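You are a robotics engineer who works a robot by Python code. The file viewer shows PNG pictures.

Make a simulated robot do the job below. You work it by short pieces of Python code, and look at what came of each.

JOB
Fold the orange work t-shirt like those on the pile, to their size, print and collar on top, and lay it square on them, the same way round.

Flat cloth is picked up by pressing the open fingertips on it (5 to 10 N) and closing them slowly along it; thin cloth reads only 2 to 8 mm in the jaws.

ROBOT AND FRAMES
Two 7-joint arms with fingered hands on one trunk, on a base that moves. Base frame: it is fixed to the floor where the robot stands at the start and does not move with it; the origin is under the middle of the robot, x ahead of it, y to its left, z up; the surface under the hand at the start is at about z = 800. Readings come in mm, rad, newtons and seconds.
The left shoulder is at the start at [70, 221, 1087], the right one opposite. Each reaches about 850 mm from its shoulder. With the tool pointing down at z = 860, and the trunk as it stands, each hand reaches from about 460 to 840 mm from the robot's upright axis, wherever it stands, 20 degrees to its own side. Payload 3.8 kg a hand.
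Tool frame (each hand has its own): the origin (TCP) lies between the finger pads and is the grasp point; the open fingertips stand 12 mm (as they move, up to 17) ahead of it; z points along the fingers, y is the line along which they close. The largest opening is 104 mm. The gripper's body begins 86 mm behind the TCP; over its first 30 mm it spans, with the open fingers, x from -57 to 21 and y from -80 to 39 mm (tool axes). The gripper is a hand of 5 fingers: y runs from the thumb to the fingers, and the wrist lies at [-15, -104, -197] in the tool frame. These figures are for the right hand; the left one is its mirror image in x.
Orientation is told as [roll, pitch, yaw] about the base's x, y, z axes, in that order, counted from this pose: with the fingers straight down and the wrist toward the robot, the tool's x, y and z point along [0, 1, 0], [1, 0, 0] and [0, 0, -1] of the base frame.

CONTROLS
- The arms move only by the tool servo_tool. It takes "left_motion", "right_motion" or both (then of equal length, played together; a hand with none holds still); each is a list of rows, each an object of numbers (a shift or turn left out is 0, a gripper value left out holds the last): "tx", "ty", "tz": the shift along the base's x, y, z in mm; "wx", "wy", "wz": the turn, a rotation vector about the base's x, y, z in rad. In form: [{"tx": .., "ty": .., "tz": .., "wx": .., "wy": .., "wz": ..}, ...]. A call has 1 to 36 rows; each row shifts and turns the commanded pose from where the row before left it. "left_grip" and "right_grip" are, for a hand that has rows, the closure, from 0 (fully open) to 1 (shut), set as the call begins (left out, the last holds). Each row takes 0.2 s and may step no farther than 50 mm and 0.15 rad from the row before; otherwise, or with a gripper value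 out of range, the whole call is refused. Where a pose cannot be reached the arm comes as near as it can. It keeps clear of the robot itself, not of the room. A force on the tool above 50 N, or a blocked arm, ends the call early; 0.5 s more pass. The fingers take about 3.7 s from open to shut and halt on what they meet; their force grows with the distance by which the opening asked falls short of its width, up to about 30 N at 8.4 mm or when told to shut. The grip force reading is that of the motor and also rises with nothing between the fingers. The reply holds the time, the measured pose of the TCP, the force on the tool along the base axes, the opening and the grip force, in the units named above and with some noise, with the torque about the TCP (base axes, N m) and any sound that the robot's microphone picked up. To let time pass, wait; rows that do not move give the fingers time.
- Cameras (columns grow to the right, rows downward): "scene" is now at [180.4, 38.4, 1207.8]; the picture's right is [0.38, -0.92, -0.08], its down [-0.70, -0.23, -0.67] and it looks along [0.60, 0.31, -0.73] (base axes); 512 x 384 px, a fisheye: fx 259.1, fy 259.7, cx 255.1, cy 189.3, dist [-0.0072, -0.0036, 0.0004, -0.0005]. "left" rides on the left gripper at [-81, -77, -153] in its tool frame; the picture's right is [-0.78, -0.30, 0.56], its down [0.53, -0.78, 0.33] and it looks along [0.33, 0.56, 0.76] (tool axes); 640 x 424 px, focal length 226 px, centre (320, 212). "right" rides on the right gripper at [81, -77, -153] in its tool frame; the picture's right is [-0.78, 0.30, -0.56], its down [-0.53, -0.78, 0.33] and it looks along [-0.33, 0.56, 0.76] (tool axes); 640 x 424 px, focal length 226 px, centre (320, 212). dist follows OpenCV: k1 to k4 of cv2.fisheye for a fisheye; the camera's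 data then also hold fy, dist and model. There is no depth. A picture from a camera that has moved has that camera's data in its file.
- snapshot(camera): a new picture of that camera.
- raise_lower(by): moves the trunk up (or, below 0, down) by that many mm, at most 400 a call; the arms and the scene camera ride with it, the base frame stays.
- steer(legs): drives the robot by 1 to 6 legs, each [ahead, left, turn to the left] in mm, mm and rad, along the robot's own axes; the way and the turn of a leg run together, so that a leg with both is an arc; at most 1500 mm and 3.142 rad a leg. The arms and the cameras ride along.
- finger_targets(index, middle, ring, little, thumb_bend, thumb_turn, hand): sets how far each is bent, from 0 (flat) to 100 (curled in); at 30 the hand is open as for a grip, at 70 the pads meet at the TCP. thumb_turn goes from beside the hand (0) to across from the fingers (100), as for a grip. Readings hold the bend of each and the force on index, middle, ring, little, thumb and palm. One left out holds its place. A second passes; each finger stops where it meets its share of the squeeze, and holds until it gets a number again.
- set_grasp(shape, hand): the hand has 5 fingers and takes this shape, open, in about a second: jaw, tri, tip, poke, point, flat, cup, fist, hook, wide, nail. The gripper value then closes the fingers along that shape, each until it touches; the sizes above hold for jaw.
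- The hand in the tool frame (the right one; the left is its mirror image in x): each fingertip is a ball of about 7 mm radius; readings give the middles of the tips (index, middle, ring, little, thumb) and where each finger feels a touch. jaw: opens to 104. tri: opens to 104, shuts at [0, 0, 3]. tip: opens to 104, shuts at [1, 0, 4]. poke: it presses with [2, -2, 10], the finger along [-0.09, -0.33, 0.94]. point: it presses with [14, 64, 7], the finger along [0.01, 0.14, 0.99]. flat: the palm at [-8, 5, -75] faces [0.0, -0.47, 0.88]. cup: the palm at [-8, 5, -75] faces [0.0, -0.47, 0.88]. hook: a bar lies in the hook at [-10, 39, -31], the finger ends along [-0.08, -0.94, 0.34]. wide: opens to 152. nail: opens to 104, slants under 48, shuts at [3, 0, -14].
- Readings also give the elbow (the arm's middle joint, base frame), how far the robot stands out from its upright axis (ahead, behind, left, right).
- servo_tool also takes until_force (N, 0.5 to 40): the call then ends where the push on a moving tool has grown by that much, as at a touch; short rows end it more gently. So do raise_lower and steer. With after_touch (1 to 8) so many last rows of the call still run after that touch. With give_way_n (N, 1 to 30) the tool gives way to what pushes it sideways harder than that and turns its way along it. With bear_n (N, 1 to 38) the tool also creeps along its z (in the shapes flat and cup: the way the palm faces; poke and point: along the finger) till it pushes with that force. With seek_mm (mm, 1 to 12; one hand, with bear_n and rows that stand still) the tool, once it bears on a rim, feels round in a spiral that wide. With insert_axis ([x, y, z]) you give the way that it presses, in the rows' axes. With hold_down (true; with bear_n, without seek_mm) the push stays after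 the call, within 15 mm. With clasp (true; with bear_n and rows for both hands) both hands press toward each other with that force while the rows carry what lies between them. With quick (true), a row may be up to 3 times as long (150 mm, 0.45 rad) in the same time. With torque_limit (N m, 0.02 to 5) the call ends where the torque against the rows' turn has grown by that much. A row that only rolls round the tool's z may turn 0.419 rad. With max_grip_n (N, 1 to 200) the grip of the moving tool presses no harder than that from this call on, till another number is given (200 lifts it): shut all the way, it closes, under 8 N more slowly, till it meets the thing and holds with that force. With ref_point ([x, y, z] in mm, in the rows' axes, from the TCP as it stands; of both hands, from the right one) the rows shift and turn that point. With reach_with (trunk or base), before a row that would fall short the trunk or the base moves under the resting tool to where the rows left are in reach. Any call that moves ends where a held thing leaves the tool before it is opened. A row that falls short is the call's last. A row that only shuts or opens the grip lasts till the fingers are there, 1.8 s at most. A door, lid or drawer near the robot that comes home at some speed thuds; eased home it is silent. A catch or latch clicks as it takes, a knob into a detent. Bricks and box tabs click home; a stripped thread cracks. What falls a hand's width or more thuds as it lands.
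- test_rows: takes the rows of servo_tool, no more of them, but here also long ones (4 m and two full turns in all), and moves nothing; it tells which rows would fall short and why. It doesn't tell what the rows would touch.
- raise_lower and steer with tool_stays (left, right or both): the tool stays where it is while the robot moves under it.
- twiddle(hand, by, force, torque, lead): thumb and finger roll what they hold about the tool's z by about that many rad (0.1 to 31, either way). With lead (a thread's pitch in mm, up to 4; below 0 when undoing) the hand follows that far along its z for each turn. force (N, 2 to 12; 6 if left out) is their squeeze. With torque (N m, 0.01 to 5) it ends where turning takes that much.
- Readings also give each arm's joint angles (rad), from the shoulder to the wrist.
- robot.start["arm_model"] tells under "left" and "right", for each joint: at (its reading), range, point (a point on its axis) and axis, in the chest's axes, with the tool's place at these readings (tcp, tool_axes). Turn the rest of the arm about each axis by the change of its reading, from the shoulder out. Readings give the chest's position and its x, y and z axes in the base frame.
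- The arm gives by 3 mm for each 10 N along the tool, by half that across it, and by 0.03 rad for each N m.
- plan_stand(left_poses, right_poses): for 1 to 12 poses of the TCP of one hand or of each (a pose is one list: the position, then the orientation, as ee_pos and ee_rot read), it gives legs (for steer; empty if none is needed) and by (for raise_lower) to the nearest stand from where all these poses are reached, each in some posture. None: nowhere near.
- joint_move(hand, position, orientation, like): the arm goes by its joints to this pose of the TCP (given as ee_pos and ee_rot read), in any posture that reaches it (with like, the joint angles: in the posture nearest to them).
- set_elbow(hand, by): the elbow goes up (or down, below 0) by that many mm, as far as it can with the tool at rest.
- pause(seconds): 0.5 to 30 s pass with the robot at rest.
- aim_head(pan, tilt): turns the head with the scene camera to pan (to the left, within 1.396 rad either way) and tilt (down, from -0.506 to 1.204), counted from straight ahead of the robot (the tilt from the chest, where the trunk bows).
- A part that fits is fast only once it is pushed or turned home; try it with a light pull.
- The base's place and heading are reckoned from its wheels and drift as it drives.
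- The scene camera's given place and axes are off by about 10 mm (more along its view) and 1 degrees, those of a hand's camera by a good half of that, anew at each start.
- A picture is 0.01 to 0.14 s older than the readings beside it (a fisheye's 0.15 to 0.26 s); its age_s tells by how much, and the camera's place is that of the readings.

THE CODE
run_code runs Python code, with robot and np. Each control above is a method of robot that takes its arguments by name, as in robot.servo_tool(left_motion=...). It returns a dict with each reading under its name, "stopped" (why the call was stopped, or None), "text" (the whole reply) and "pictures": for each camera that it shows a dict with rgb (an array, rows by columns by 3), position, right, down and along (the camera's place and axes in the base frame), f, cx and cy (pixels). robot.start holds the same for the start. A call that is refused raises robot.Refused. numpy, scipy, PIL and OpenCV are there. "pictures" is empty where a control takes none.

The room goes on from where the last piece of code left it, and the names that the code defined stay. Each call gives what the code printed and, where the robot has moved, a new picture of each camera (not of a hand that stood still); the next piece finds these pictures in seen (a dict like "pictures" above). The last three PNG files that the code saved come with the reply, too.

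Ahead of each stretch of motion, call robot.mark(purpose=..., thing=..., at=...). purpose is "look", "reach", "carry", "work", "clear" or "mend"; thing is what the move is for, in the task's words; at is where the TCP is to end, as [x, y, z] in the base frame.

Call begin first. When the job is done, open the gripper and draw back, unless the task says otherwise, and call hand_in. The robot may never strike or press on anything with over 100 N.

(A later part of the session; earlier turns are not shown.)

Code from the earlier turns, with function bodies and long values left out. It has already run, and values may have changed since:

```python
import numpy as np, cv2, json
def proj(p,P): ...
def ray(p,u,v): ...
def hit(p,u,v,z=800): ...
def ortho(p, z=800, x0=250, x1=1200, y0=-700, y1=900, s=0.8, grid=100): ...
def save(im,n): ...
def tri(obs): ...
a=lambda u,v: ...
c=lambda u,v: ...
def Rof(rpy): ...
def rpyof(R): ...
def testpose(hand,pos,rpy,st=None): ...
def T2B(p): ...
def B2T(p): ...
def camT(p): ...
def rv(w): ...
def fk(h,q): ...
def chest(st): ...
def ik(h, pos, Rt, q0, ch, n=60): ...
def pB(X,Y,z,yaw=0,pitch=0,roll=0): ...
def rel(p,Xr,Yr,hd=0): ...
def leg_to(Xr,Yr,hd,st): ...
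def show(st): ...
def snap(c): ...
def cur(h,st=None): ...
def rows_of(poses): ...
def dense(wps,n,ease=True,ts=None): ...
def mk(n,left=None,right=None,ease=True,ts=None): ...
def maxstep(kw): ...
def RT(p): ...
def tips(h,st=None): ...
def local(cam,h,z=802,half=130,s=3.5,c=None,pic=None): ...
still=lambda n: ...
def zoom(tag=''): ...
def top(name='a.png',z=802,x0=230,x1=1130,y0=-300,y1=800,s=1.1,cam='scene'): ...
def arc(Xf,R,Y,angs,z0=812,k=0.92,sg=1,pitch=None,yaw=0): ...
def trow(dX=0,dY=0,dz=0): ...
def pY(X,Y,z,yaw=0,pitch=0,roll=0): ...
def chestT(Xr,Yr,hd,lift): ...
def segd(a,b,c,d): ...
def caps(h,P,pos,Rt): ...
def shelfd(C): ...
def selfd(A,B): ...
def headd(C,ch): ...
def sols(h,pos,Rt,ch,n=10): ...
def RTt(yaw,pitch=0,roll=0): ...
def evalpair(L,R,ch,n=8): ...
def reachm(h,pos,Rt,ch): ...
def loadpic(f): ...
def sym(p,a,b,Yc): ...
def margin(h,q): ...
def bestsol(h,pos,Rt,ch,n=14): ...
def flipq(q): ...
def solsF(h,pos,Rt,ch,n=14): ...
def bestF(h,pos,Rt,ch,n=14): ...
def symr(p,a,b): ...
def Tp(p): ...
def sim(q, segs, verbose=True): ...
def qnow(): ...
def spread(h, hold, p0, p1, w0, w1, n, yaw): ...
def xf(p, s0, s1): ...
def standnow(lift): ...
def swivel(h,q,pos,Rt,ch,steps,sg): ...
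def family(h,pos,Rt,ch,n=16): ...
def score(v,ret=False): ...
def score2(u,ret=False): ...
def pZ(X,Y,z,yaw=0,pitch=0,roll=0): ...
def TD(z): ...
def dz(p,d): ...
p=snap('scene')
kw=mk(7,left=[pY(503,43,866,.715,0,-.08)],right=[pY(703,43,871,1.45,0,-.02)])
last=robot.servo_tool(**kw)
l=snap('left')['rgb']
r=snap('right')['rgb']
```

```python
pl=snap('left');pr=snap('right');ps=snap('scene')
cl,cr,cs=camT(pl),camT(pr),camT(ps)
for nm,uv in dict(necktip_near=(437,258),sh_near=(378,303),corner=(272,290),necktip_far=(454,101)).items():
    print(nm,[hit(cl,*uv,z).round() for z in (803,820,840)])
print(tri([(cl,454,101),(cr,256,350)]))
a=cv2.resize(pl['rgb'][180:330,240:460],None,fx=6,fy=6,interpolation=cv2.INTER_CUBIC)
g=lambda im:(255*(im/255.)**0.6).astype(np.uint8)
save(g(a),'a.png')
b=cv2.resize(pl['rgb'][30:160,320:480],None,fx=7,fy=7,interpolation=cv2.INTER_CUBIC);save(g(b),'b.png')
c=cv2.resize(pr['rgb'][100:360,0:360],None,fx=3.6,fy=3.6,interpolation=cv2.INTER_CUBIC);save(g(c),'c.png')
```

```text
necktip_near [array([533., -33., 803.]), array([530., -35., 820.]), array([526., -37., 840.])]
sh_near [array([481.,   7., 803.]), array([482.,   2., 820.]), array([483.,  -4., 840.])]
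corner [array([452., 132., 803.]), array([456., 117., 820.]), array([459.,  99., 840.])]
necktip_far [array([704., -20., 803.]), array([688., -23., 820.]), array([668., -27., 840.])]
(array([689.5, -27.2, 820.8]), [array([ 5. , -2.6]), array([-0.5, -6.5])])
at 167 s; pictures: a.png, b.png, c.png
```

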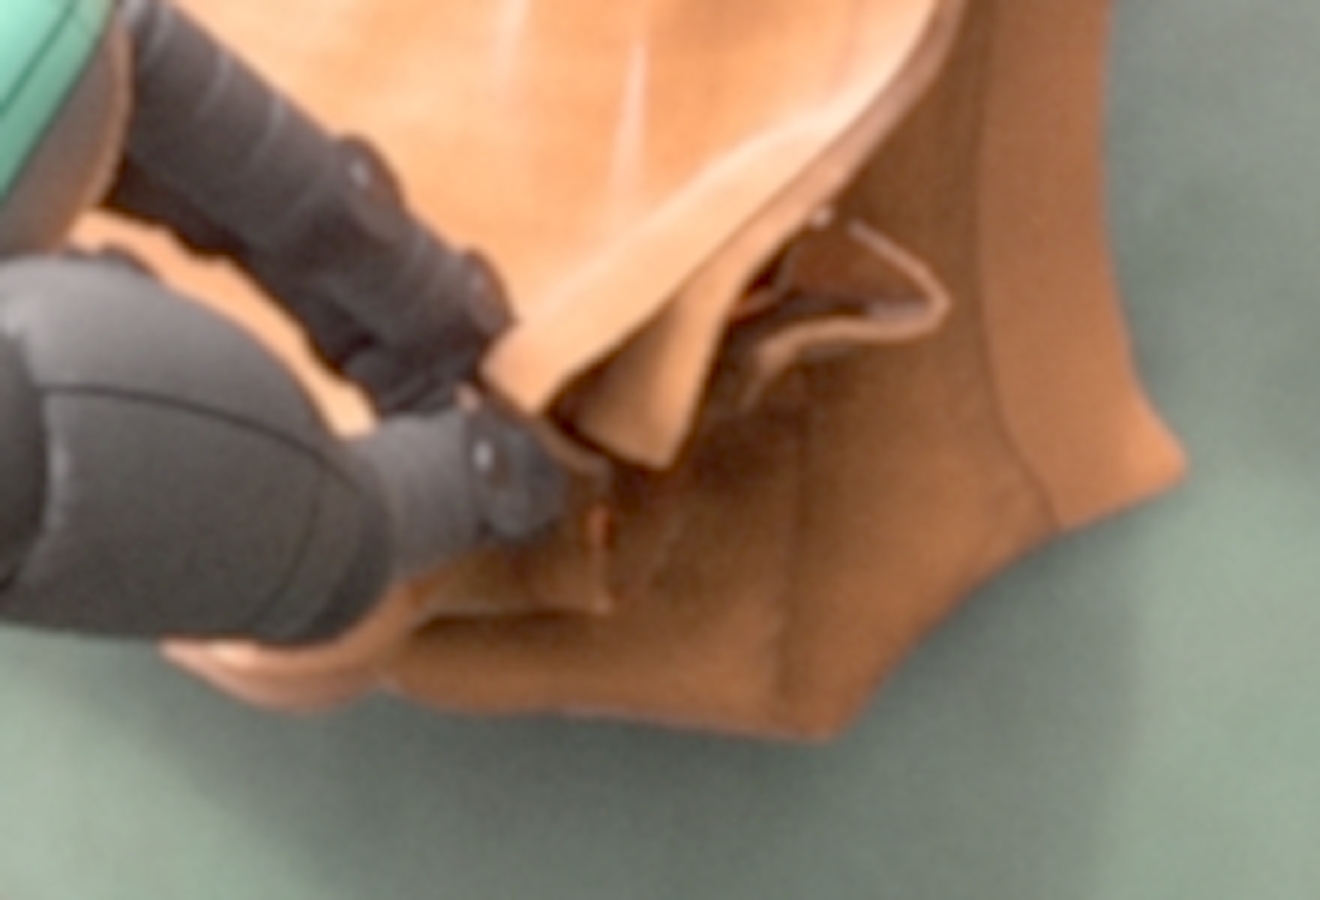

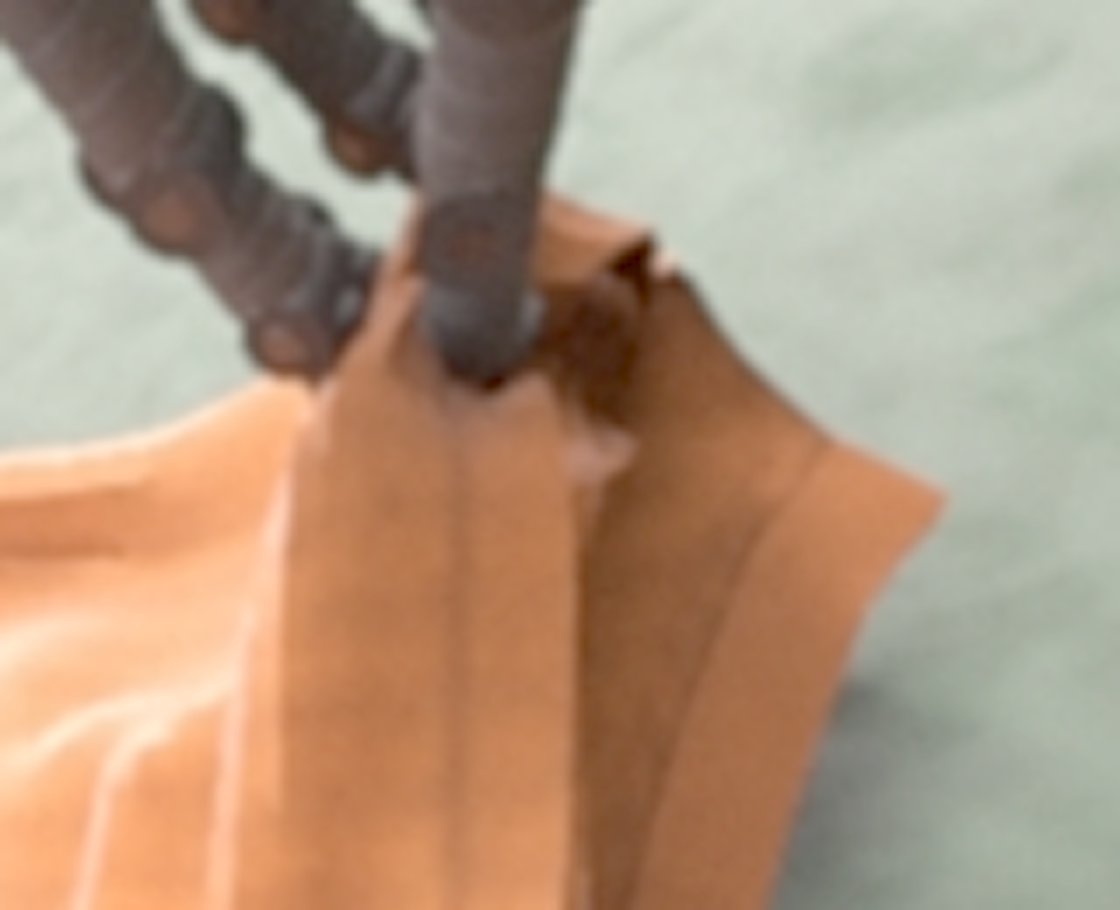

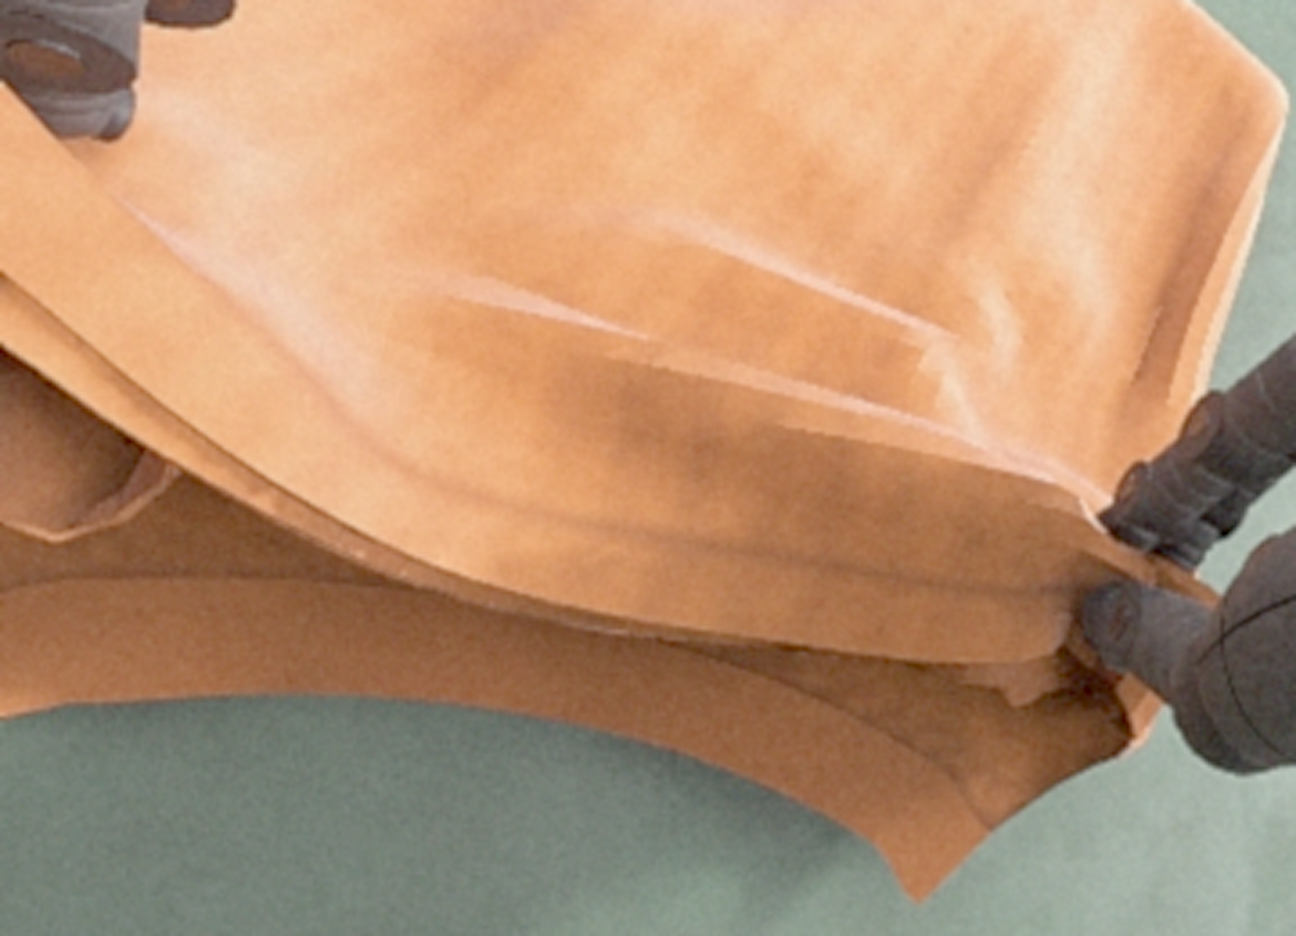

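```python
def campose(h,pose,pic,posenow):
    Rn=RT(posenow);Ro=RT(pose);q=dict(pic)
    q['position']=np.array(pose[:3])+Ro@Rn.T@(np.array(pic['position'])-np.array(posenow[:3]))
    for k in ('right','down','along'): q[k]=Ro@Rn.T@np.array(pic[k])
    return camT(q)
ol=campose('left',[480.8,142.6,816.0,-0.007,-0.005,0.93],pl,cur('left'))
orr=campose('right',[679.1,185.7,821.5,-0.002,-0.005,1.711],pr,cur('right'))
print('near tip before',hit(ol,412,244,803).round(),hit(ol,412,244,810).round())
print('far tip before',hit(ol,450,72,803).round(),hit(orr,259,348,803).round(),tri([(ol,450,72),(orr,259,348)]))
print('sh before',hit(ol,340,263,803).round())
print('far tip now',[hit(cr,256,350,z).round() for z in (803,820,840)])
print('scene tip',[hit(cs,352,203,z).round() for z in (803,820,840)])
print(tips('left').round(),tips('right').round())
save(cv2.resize(ps['rgb'][130:280,180:400],None,fx=5,fy=5,interpolation=cv2.INTER_CUBIC),'a.png')
print(cl['position'],cr['position'])
```

```text
near tip before [525. -29. 803.] [524. -31. 810.]
far tip before [677. -30. 803.] [685. -36. 803.] (array([684.8, -32.4, 798. ]), [array([ 5.2, -3.3]), array([-0.3, -6.8])])
sh before [498.  23. 803.]
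far tip now [array([699., -32., 803.]), array([692., -31., 820.]), array([684., -30., 840.])]
scene tip [array([704., -32., 803.]), array([690., -30., 820.]), array([673., -28., 840.])]
[[513.  43. 858.]
 [503.  55. 857.]
 [487.  65. 860.]
 [476.  78. 871.]
 [498.  39. 858.]] [[698.  50. 861.]
 [713.  50. 862.]
 [732.  40. 867.]
 [747.  41. 879.]
 [702.  33. 865.]]
[ 491.97283585  -57.83267919 1020.8       ] [ 611.78888438  -20.90958998 1017.9       ]
at 167 s; pictures: a.png
```

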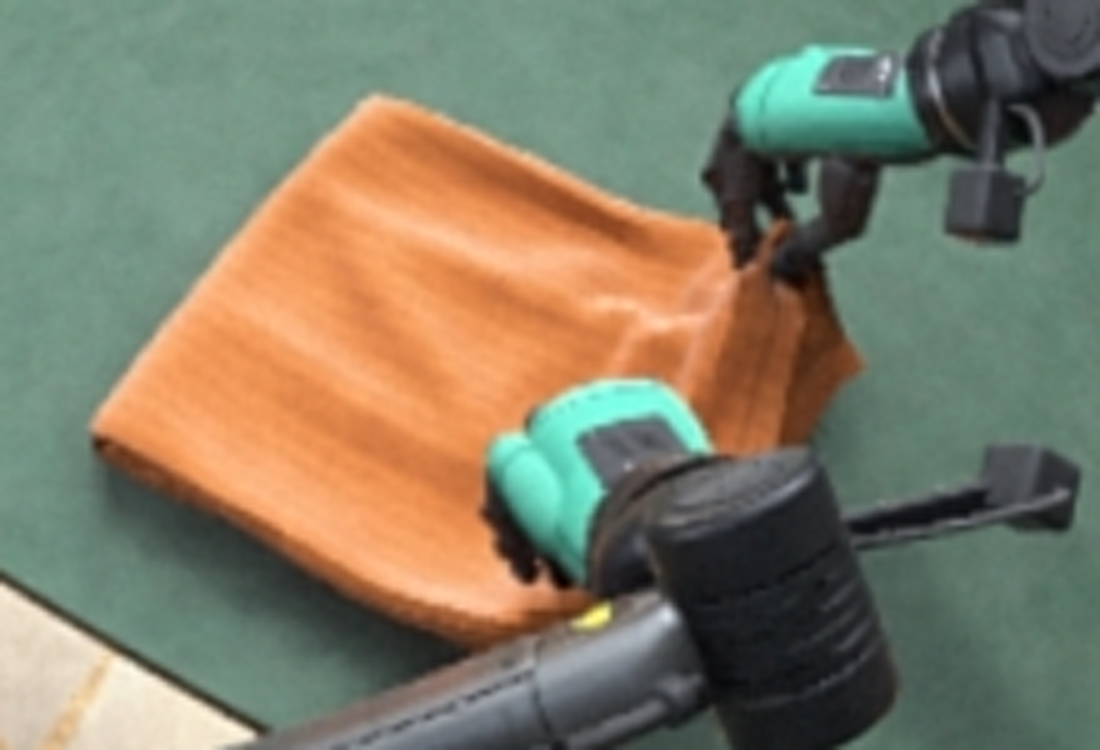

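```python
pl1,pr1=pl,pr
kw=mk(6,left=[pY(507,52,910,.71,0,-.22)],right=[pY(705,50,915,1.38,0,-.05)])
print(maxstep(kw))
last=robot.servo_tool(**kw);show(last)
pl=snap('left');pr=snap('right');ps=snap('scene')
save(g(cv2.resize(pl['rgb'][20:360,200:520],None,fx=3.2,fy=3.2,interpolation=cv2.INTER_CUBIC)),'a.png')
save(g(cv2.resize(pr['rgb'][100:400,0:400],None,fx=3.2,fy=3.2,interpolation=cv2.INTER_CUBIC)),'b.png')
```

```text
{'left_motion': (np.float64(9.7), np.float64(0.029)), 'right_motion': (np.float64(9.8), np.float64(0.015))}
t 168.3 stopped None
left T [506.7  52.1 909.6] rpyT [-0.222 -0.002  0.708] F [-0.3, -0.1, -0.4] w 0.0 gf 30.2 ff [0.0, 0.0, 0.0, 0.1, 0.0, 0.1] q [0.461, 0.106, -1.126, 1.995, -0.187, -1.742, 1.389] elb [171. 241. 975.]
right T [704.9  50.2 914.9] rpyT [-0.047  0.002  1.384] F [-0.6, 0.0, -0.5] w 0.0 gf 29.7 ff [0.1, 0.0, 0.0, 0.0, 0.1, 0.1] q [0.548, 0.572, -0.363, 1.63, 0.995, -1.312, -0.548] elb [ 464. -278. 1031.]
base [145.6 -26.7   0. ] 0.484 chest [ 130.  -36. 1241.] [ 0.762  0.645 -0.056] [-313.0, 144.0] [590.0, 390.0, 340.0, 440.0]
at 169 s; pictures: scene, right, left, a.png, b.png
```

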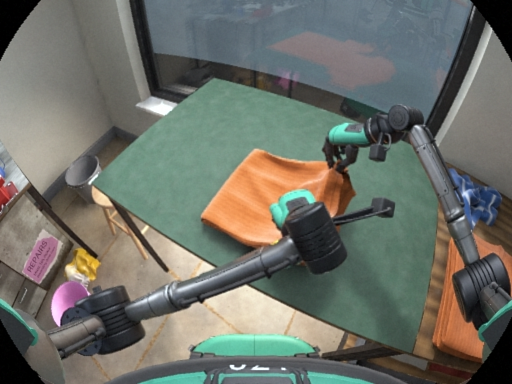

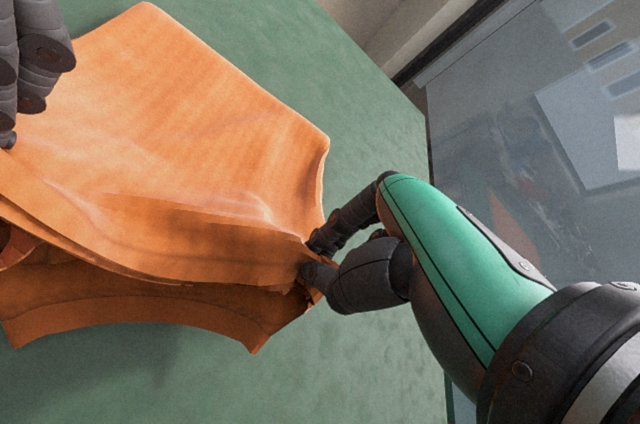

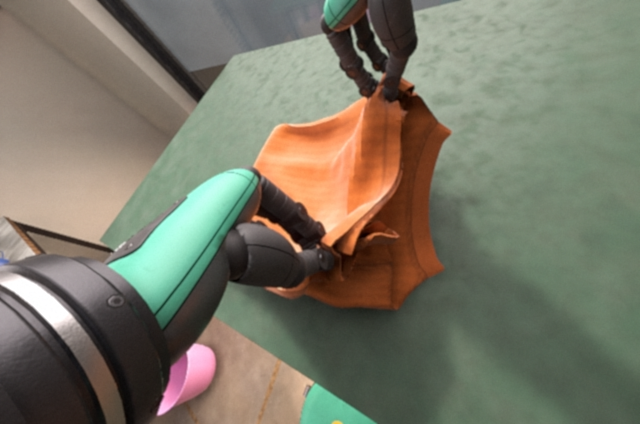

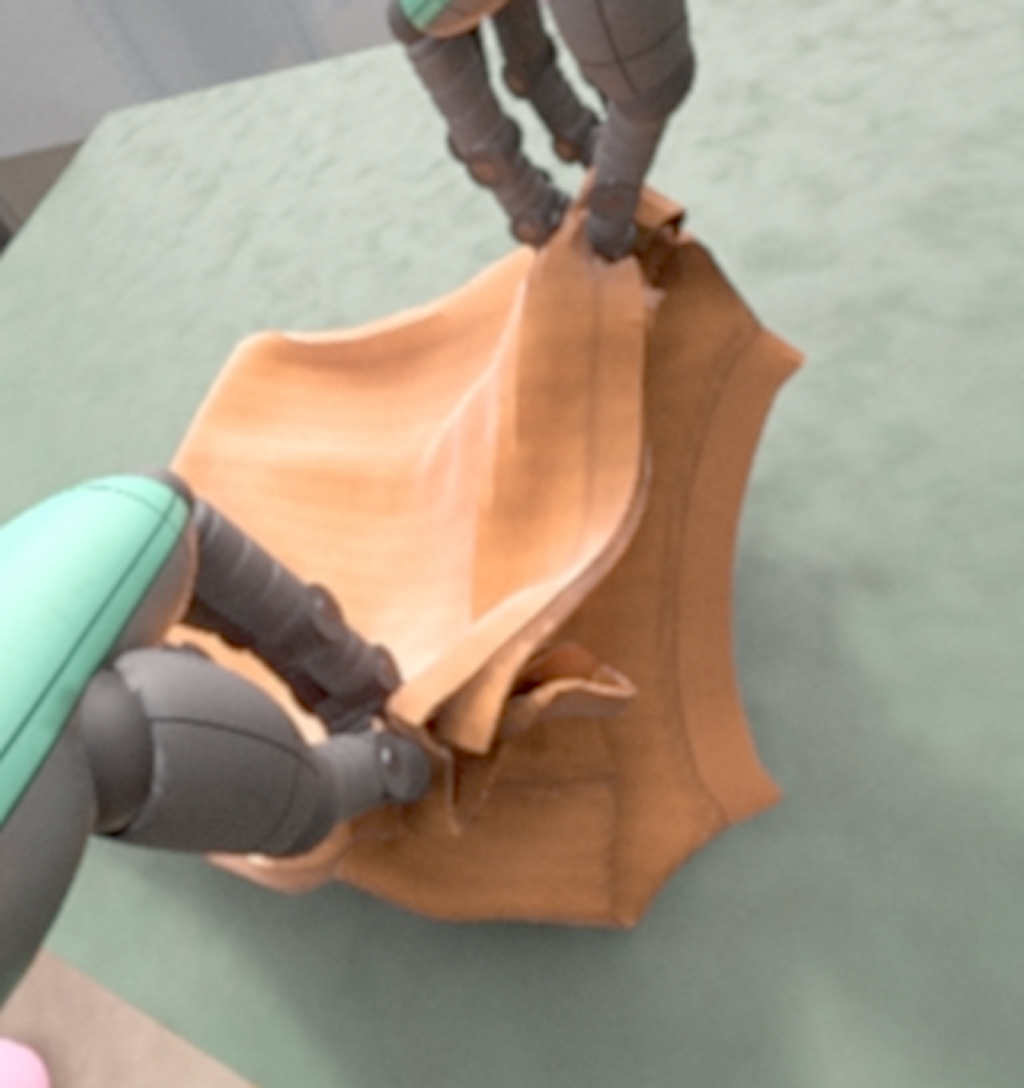

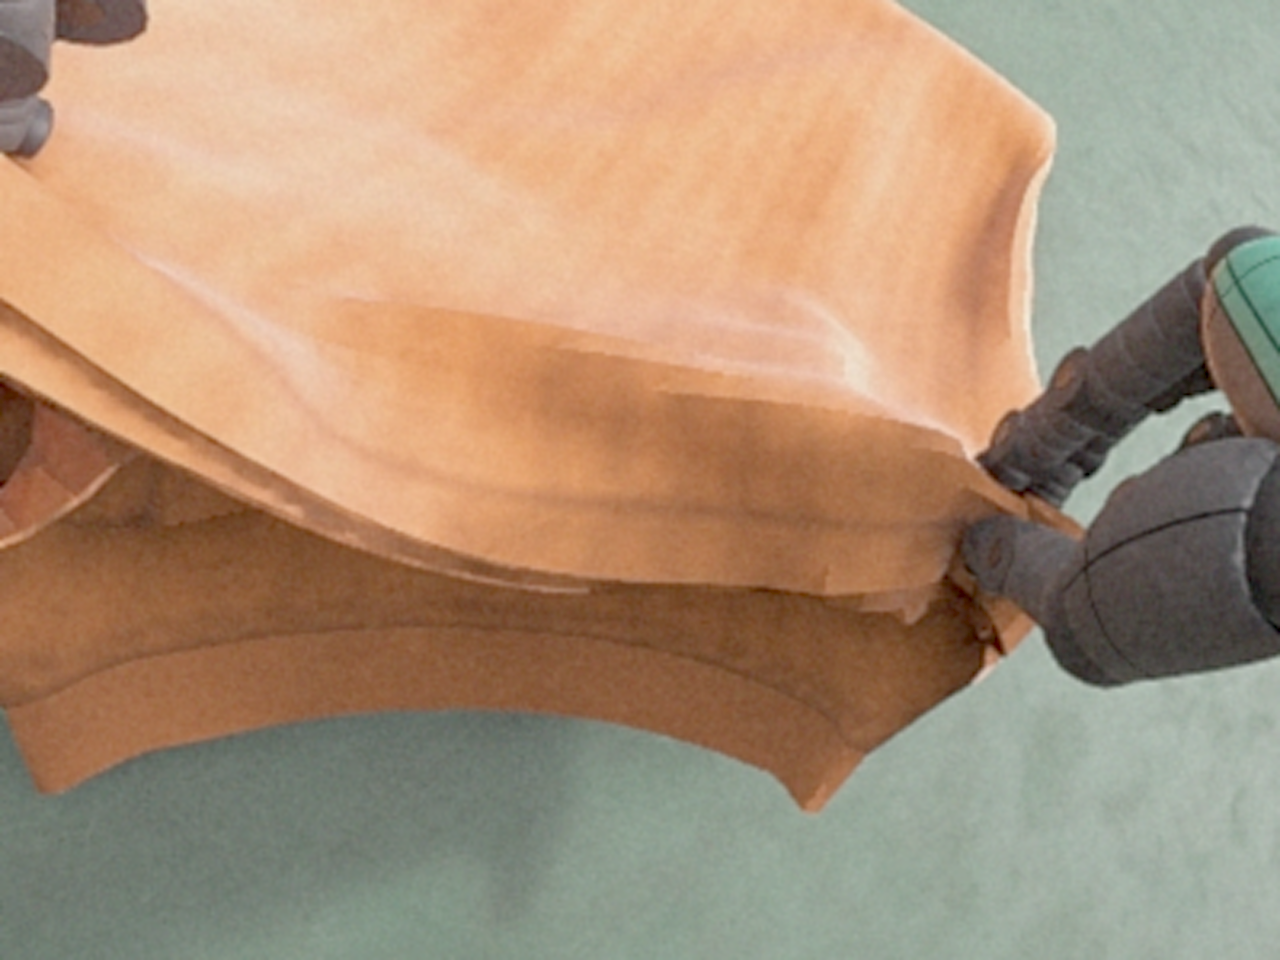

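```python
cl,cr,cs=camT(pl),camT(pr),camT(ps)
print('near tip',tri([(cl,200+781/3.2,20+795/3.2),(cr,48/3.2,100+795/3.2)]))
print('far tip',tri([(cl,200+804/3.2,20+358/3.2),(cr,812/3.2,100+812/3.2)]))
print('near rib',tri([(cl,200+725/3.2,20+825/3.2),(cr,8/3.2,100+708/3.2)]))
print('sh',[hit(cl,200+632/3.2,20+925/3.2,z).round() for z in (803,820,840,860)])
print('side',[hit(cl,200+430/3.2,20+918/3.2,z).round() for z in (803,820,840,860)])
print('side2',[hit(cl,200+335/3.2,20+878/3.2,z).round() for z in (803,820,840,860)])
print('loop',tri([(cl,200+635/3.2,20+692/3.2),(cr,0,100+548/3.2)]))
save(g(cv2.resize(pl['rgb'][190:330,240:460],None,fx=6,fy=6,interpolation=cv2.INTER_CUBIC)),'a.png')
save(cv2.resize(ps['rgb'][110:280,180:400],None,fx=5,fy=5,interpolation=cv2.INTER_CUBIC),'b.png')
```

```text
near tip (array([548.9, -42.7, 804.3]), [array([2.9, 0.1]), array([ 1.8, -4.8])])
far tip (array([694.3, -25.3, 852.2]), [array([ 3.6, -1.2]), array([-0.3, -5. ])])
near rib (array([534.5, -28.4, 802.3]), [array([3. , 0.2]), array([ 2. , -4.9])])
sh [array([493.,  -4., 803.]), array([492.,  -6., 820.]), array([491.,  -8., 840.]), array([490., -10., 860.])]
side [array([470.,  63., 803.]), array([471.,  57., 820.]), array([471.,  50., 840.]), array([472.,  43., 860.])]
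side2 [array([471., 106., 803.]), array([471.,  97., 820.]), array([472.,  87., 840.]), array([472.,  77., 860.])]
loop (array([544.9,  -2.4, 886.3]), [array([2.1, 0.1]), array([ 1.6, -3.8])])
at 169 s; pictures: a.png, b.png
```

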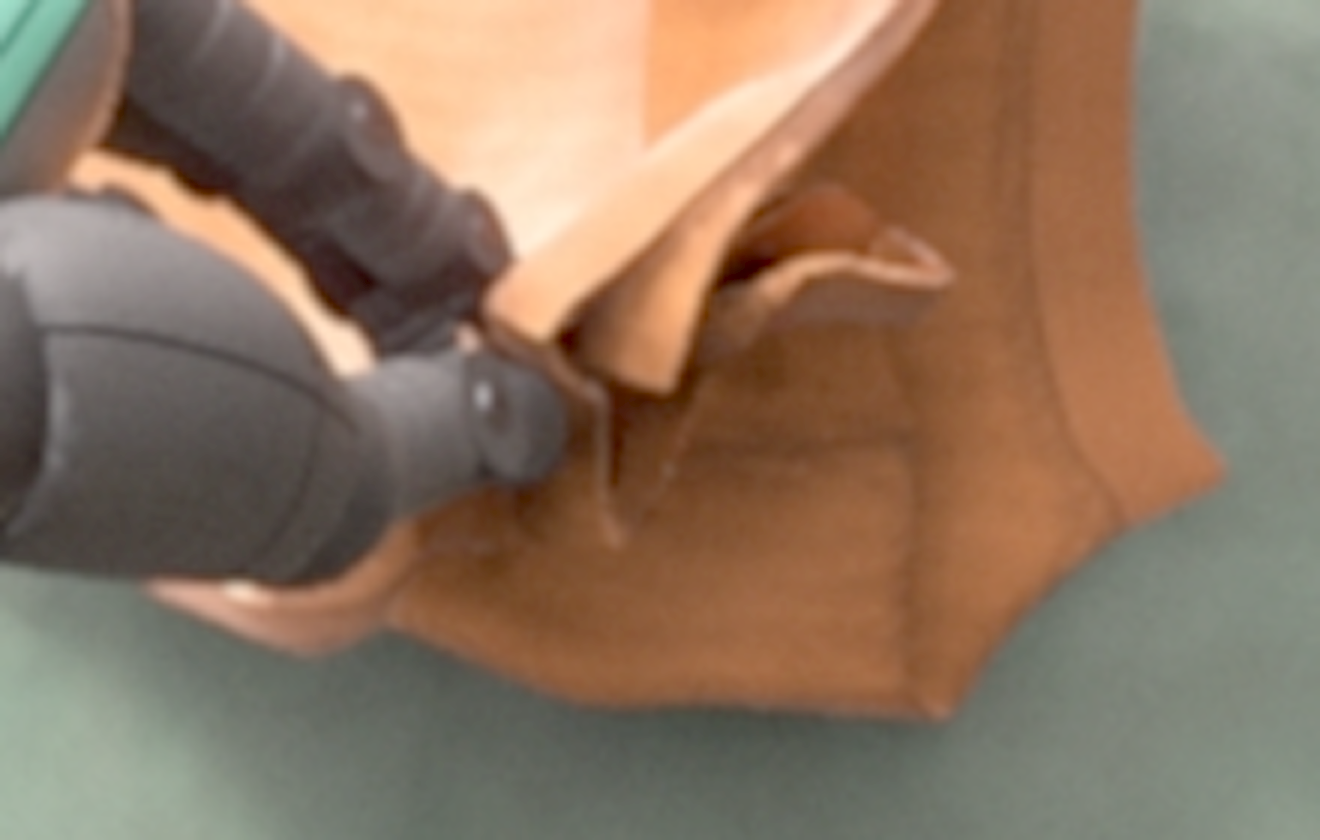

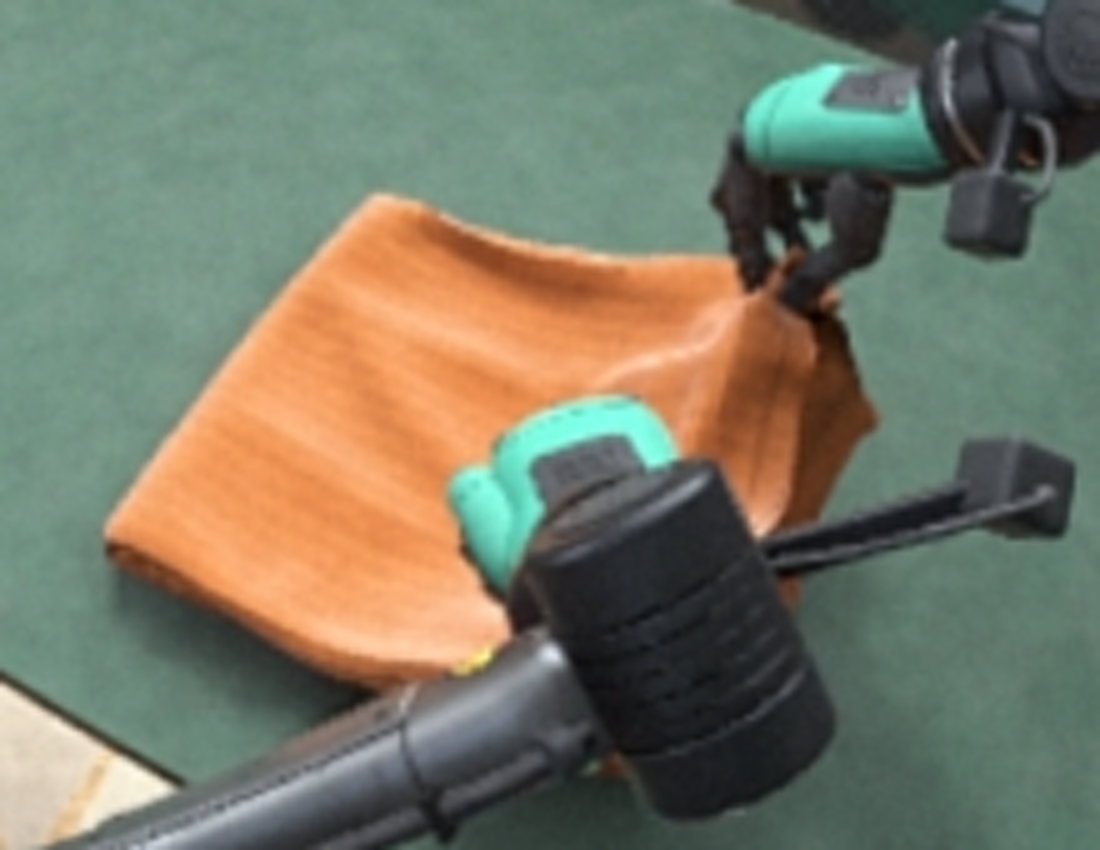

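```python
robot.mark(purpose='mend',thing='near corner of the t-shirt (pinch missed the bottom layers)',at=[float(v) for v in T2B([518,32,820])])
kw=mk(10,left=[pY(512,44,865,.76,0,-.1),pY(518,32,820,.8,0,0)],right=[pY(711,46,870,1.45,0,-.02),pY(718,38,828,1.5,0,0)])
print(maxstep(kw));print(robot.test_rows(**kw)['text'][:300])
last=robot.servo_tool(**kw);show(last)
pl=snap('left');pr=snap('right');ps=snap('scene')
save(g(cv2.resize(pl['rgb'][20:360,200:520],None,fx=3.2,fy=3.2,interpolation=cv2.INTER_CUBIC)),'a.png')
save(local('left','left',z=806,half=110,s=4.5,pic=pl),'b.png')
```

```text
{'left_motion': (np.float64(11.3), np.float64(0.032)), 'right_motion': (np.float64(10.8), np.float64(0.017))}
every row is in reach
left fingertips at the last pose, as now bent (base frame): [[509.0, 143.0, 816.0], [495.0, 151.0, 816.0], [477.0, 155.0, 821.0], [464.0, 165.0, 833.0], [496.0, 133.0, 817.0]]
right fingertips at the last pose, as now bent (base frame): [[687.0, 195.0, 823.0], [701.0, 200.0, 82
t 171.6 stopped None
left T [518.   32.1 821.6] rpyT [0.005 0.005 0.801] F [-0.5, 0.0, 1.6] w 0.0 gf 29.8 ff [0.0, 0.0, 0.1, 0.1, 0.0, 0.0] q [0.553, -0.058, -1.29, 1.562, -0.183, -1.765, 1.532] elb [211. 207. 989.]
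right T [717.6  38.2 828.9] rpyT [-0.003 -0.002  1.493] F [-0.2, -0.8, 1.2] w 0.0 gf 30.4 ff [0.1, 0.0, 0.1, 0.0, 0.0, 0.0] q [0.543, 0.518, -0.387, 1.337, 1.103, -1.208, -0.871] elb [ 460. -264. 1024.]
base [145.6 -26.7   0. ] 0.484 chest [ 130.  -37. 1242.] [ 0.762  0.645 -0.056] [-313.0, 144.0] [600.0, 390.0, 340.0, 430.0]
at 172 s; pictures: scene, right, left, a.png, b.png
```

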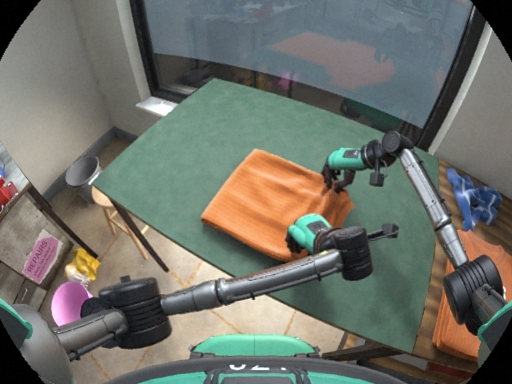

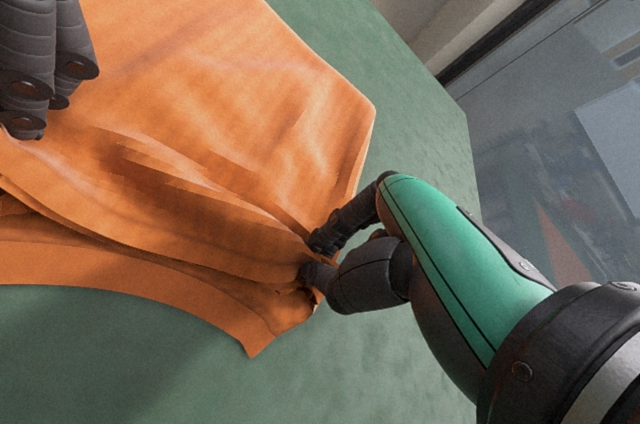

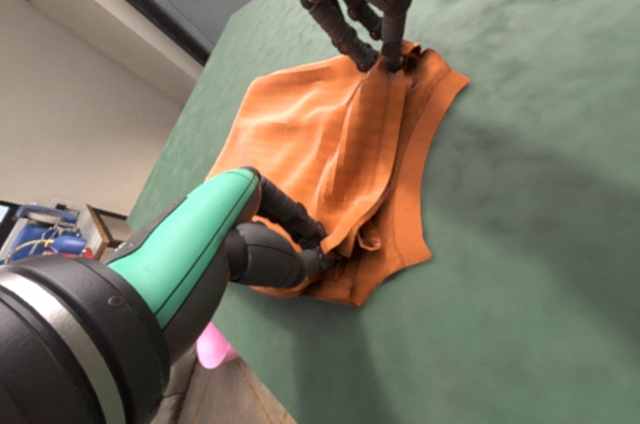

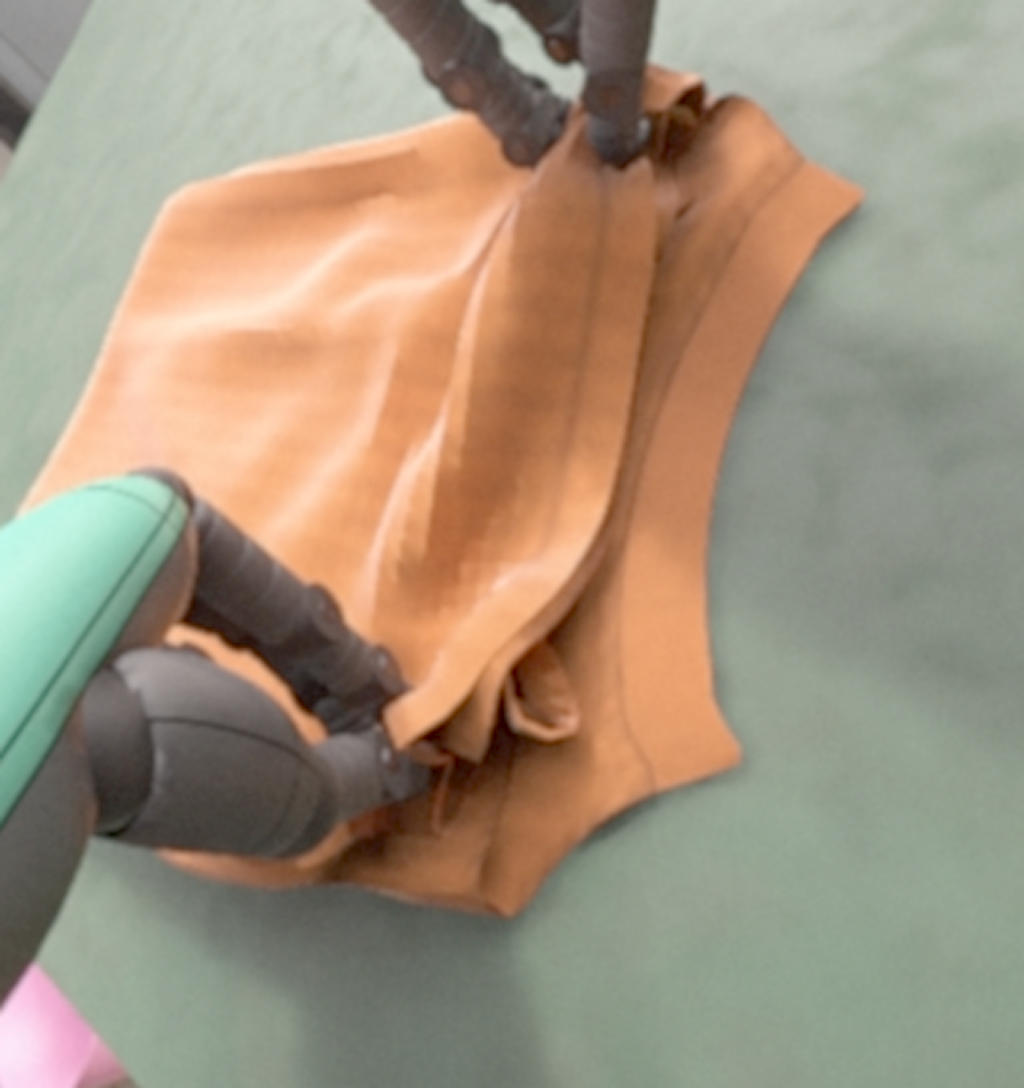

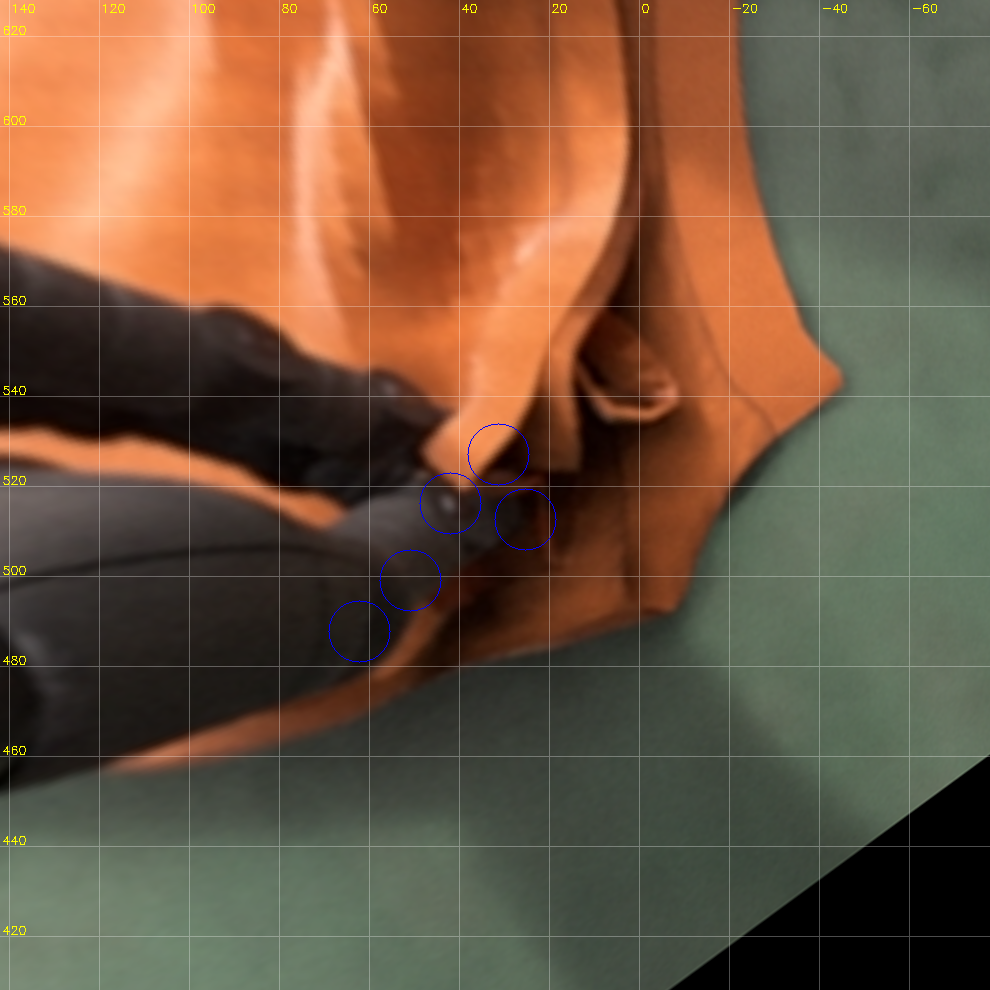

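```python
last=robot.servo_tool(left_motion=still(4),left_grip=0.5);show(last)
last=robot.servo_tool(**mk(4,left=[pY(519,33,842,.85,0,0)]),left_grip=0.15);show(last)
pl=snap('left');pr=snap('right');ps=snap('scene')
save(g(cv2.resize(pl['rgb'][20:360,200:520],None,fx=3.2,fy=3.2,interpolation=cv2.INTER_CUBIC)),'a.png')
save(local('left','left',z=806,half=110,s=4.5,pic=pl),'b.png');print(tips('left').round())
```

```text
t 173.9 stopped None
left T [518.   31.8 820.6] rpyT [0.003 0.005 0.801] F [0.0, 0.0, 0.6] w 52.5 gf 0.0 ff [0.0, 0.0, 0.0, 0.1, 0.0, 0.0] q [0.552, -0.056, -1.29, 1.56, -0.183, -1.763, 1.534] elb [211. 206. 989.]
right T [717.5  37.9 828.6] rpyT [-0.003  0.     1.493] F [0.0, -0.2, 1.4] w 0.0 gf 30.4 ff [0.1, 0.0, 0.0, 0.0, 0.0, 0.0] q [0.541, 0.518, -0.387, 1.337, 1.101, -1.208, -0.871] elb [ 460. -264. 1023.]
base [145.6 -26.7   0. ] 0.484 chest [ 130.  -37. 1242.] [ 0.762  0.645 -0.056] [-313.0, 144.0] [600.0, 390.0, 340.0, 430.0]
t 175.2 stopped None
left T [519.3  32.2 841.8] rpyT [ 0.    -0.003  0.851] F [0.2, 0.2, 0.2] w 88.8 gf 0.0 ff [0.0, 0.1, 0.1, 0.0, 0.0, 0.0] q [0.665, -0.054, -1.354, 1.587, -0.066, -1.85, 1.641] elb [ 234.  218. 1005.]
right T [717.6  38.  828.5] rpyT [-0.003  0.     1.493] F [-0.1, -0.5, 1.3] w 0.0 gf 30.0 ff [0.1, 0.0, 0.0, 0.0, 0.0, 0.0] q [0.541, 0.52, -0.387, 1.339, 1.101, -1.208, -0.869] elb [ 460. -264. 1023.]
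base [145.6 -26.7   0. ] 0.484 chest [ 130.  -36. 1241.] [ 0.762  0.645 -0.056] [-313.0, 144.0] [600.0, 390.0, 340.0, 430.0]
[[558.  66. 838.]
 [545.  77. 838.]
 [534.  89. 841.]
 [522. 100. 858.]
 [485.  -7. 839.]]
at 175 s; pictures: scene, left, a.png, b.png
```

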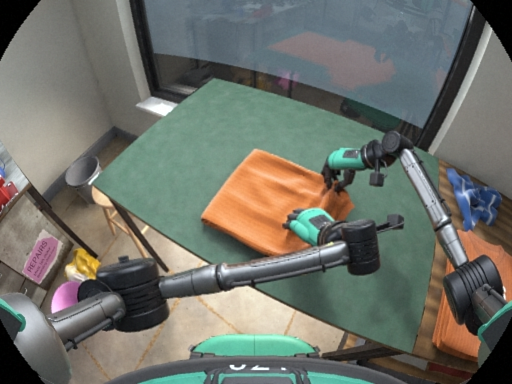

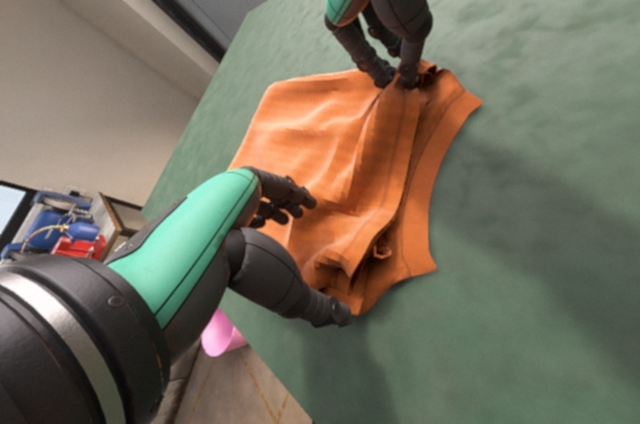

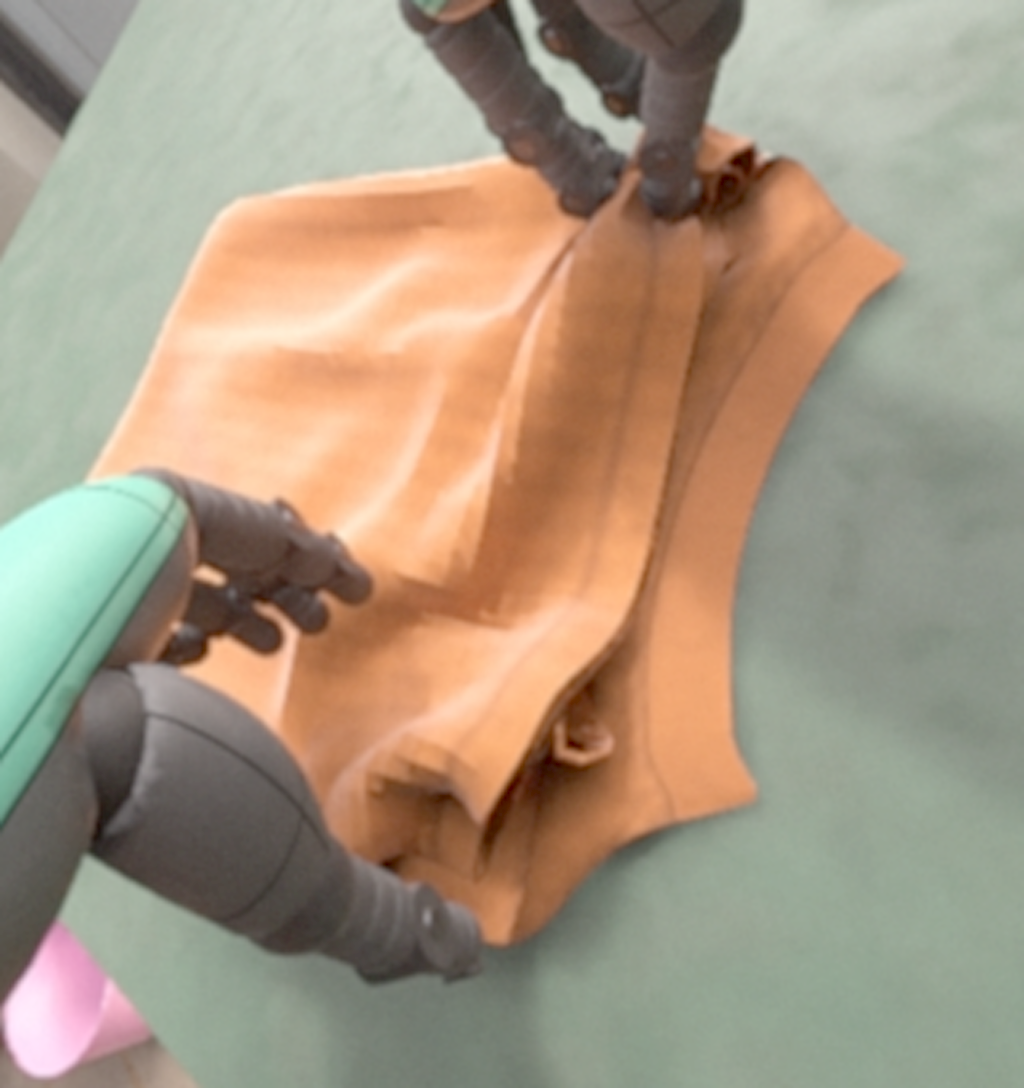

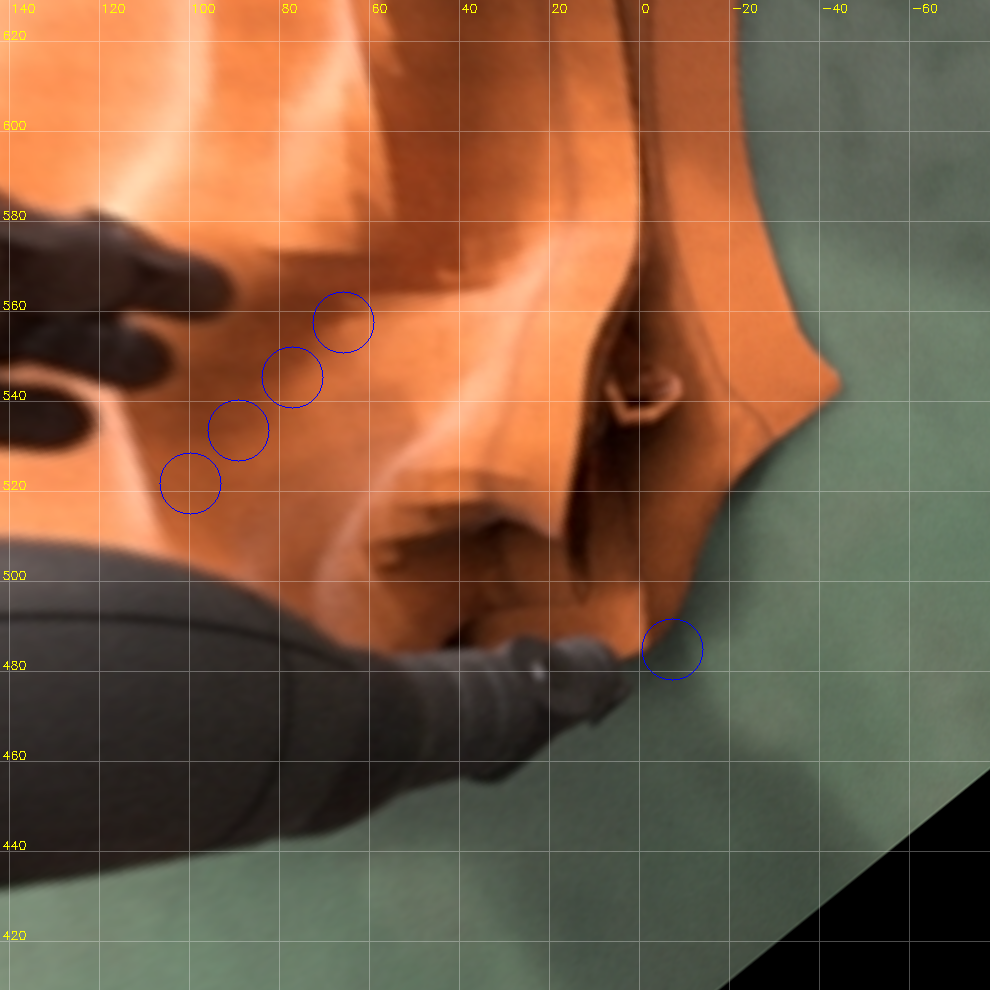

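```python
print(robot.snapshot(camera='left')['time'])
kw=mk(5,left=[pY(529,36,836,.85,-.05,0),pY(533,38,821,.85,-.08,0)])
print(maxstep(kw),robot.test_rows(**kw)['text'][:60])
last=robot.servo_tool(**kw);show(last)
last=robot.servo_tool(left_motion=still(5),bear_n=8);show(last)
print(tips('left').round(1))
pl=snap('left')
save(g(cv2.resize(pl['rgb'][20:360,200:520],None,fx=3.2,fy=3.2,interpolation=cv2.INTER_CUBIC)),'a.png')
save(local('left','left',z=806,half=110,s=4.5,pic=pl),'b.png')
```

```text
Traceback (most recent call last):
  File "code73", line 1, in <module>
    print(robot.snapshot(camera='left')['time'])
          ~~~~~~~~~~~~~~~~~~~~~~~~~~~~~^^^^^^^^
KeyError: 'time'
at 175 s; pictures: none, as the robot has not moved
```

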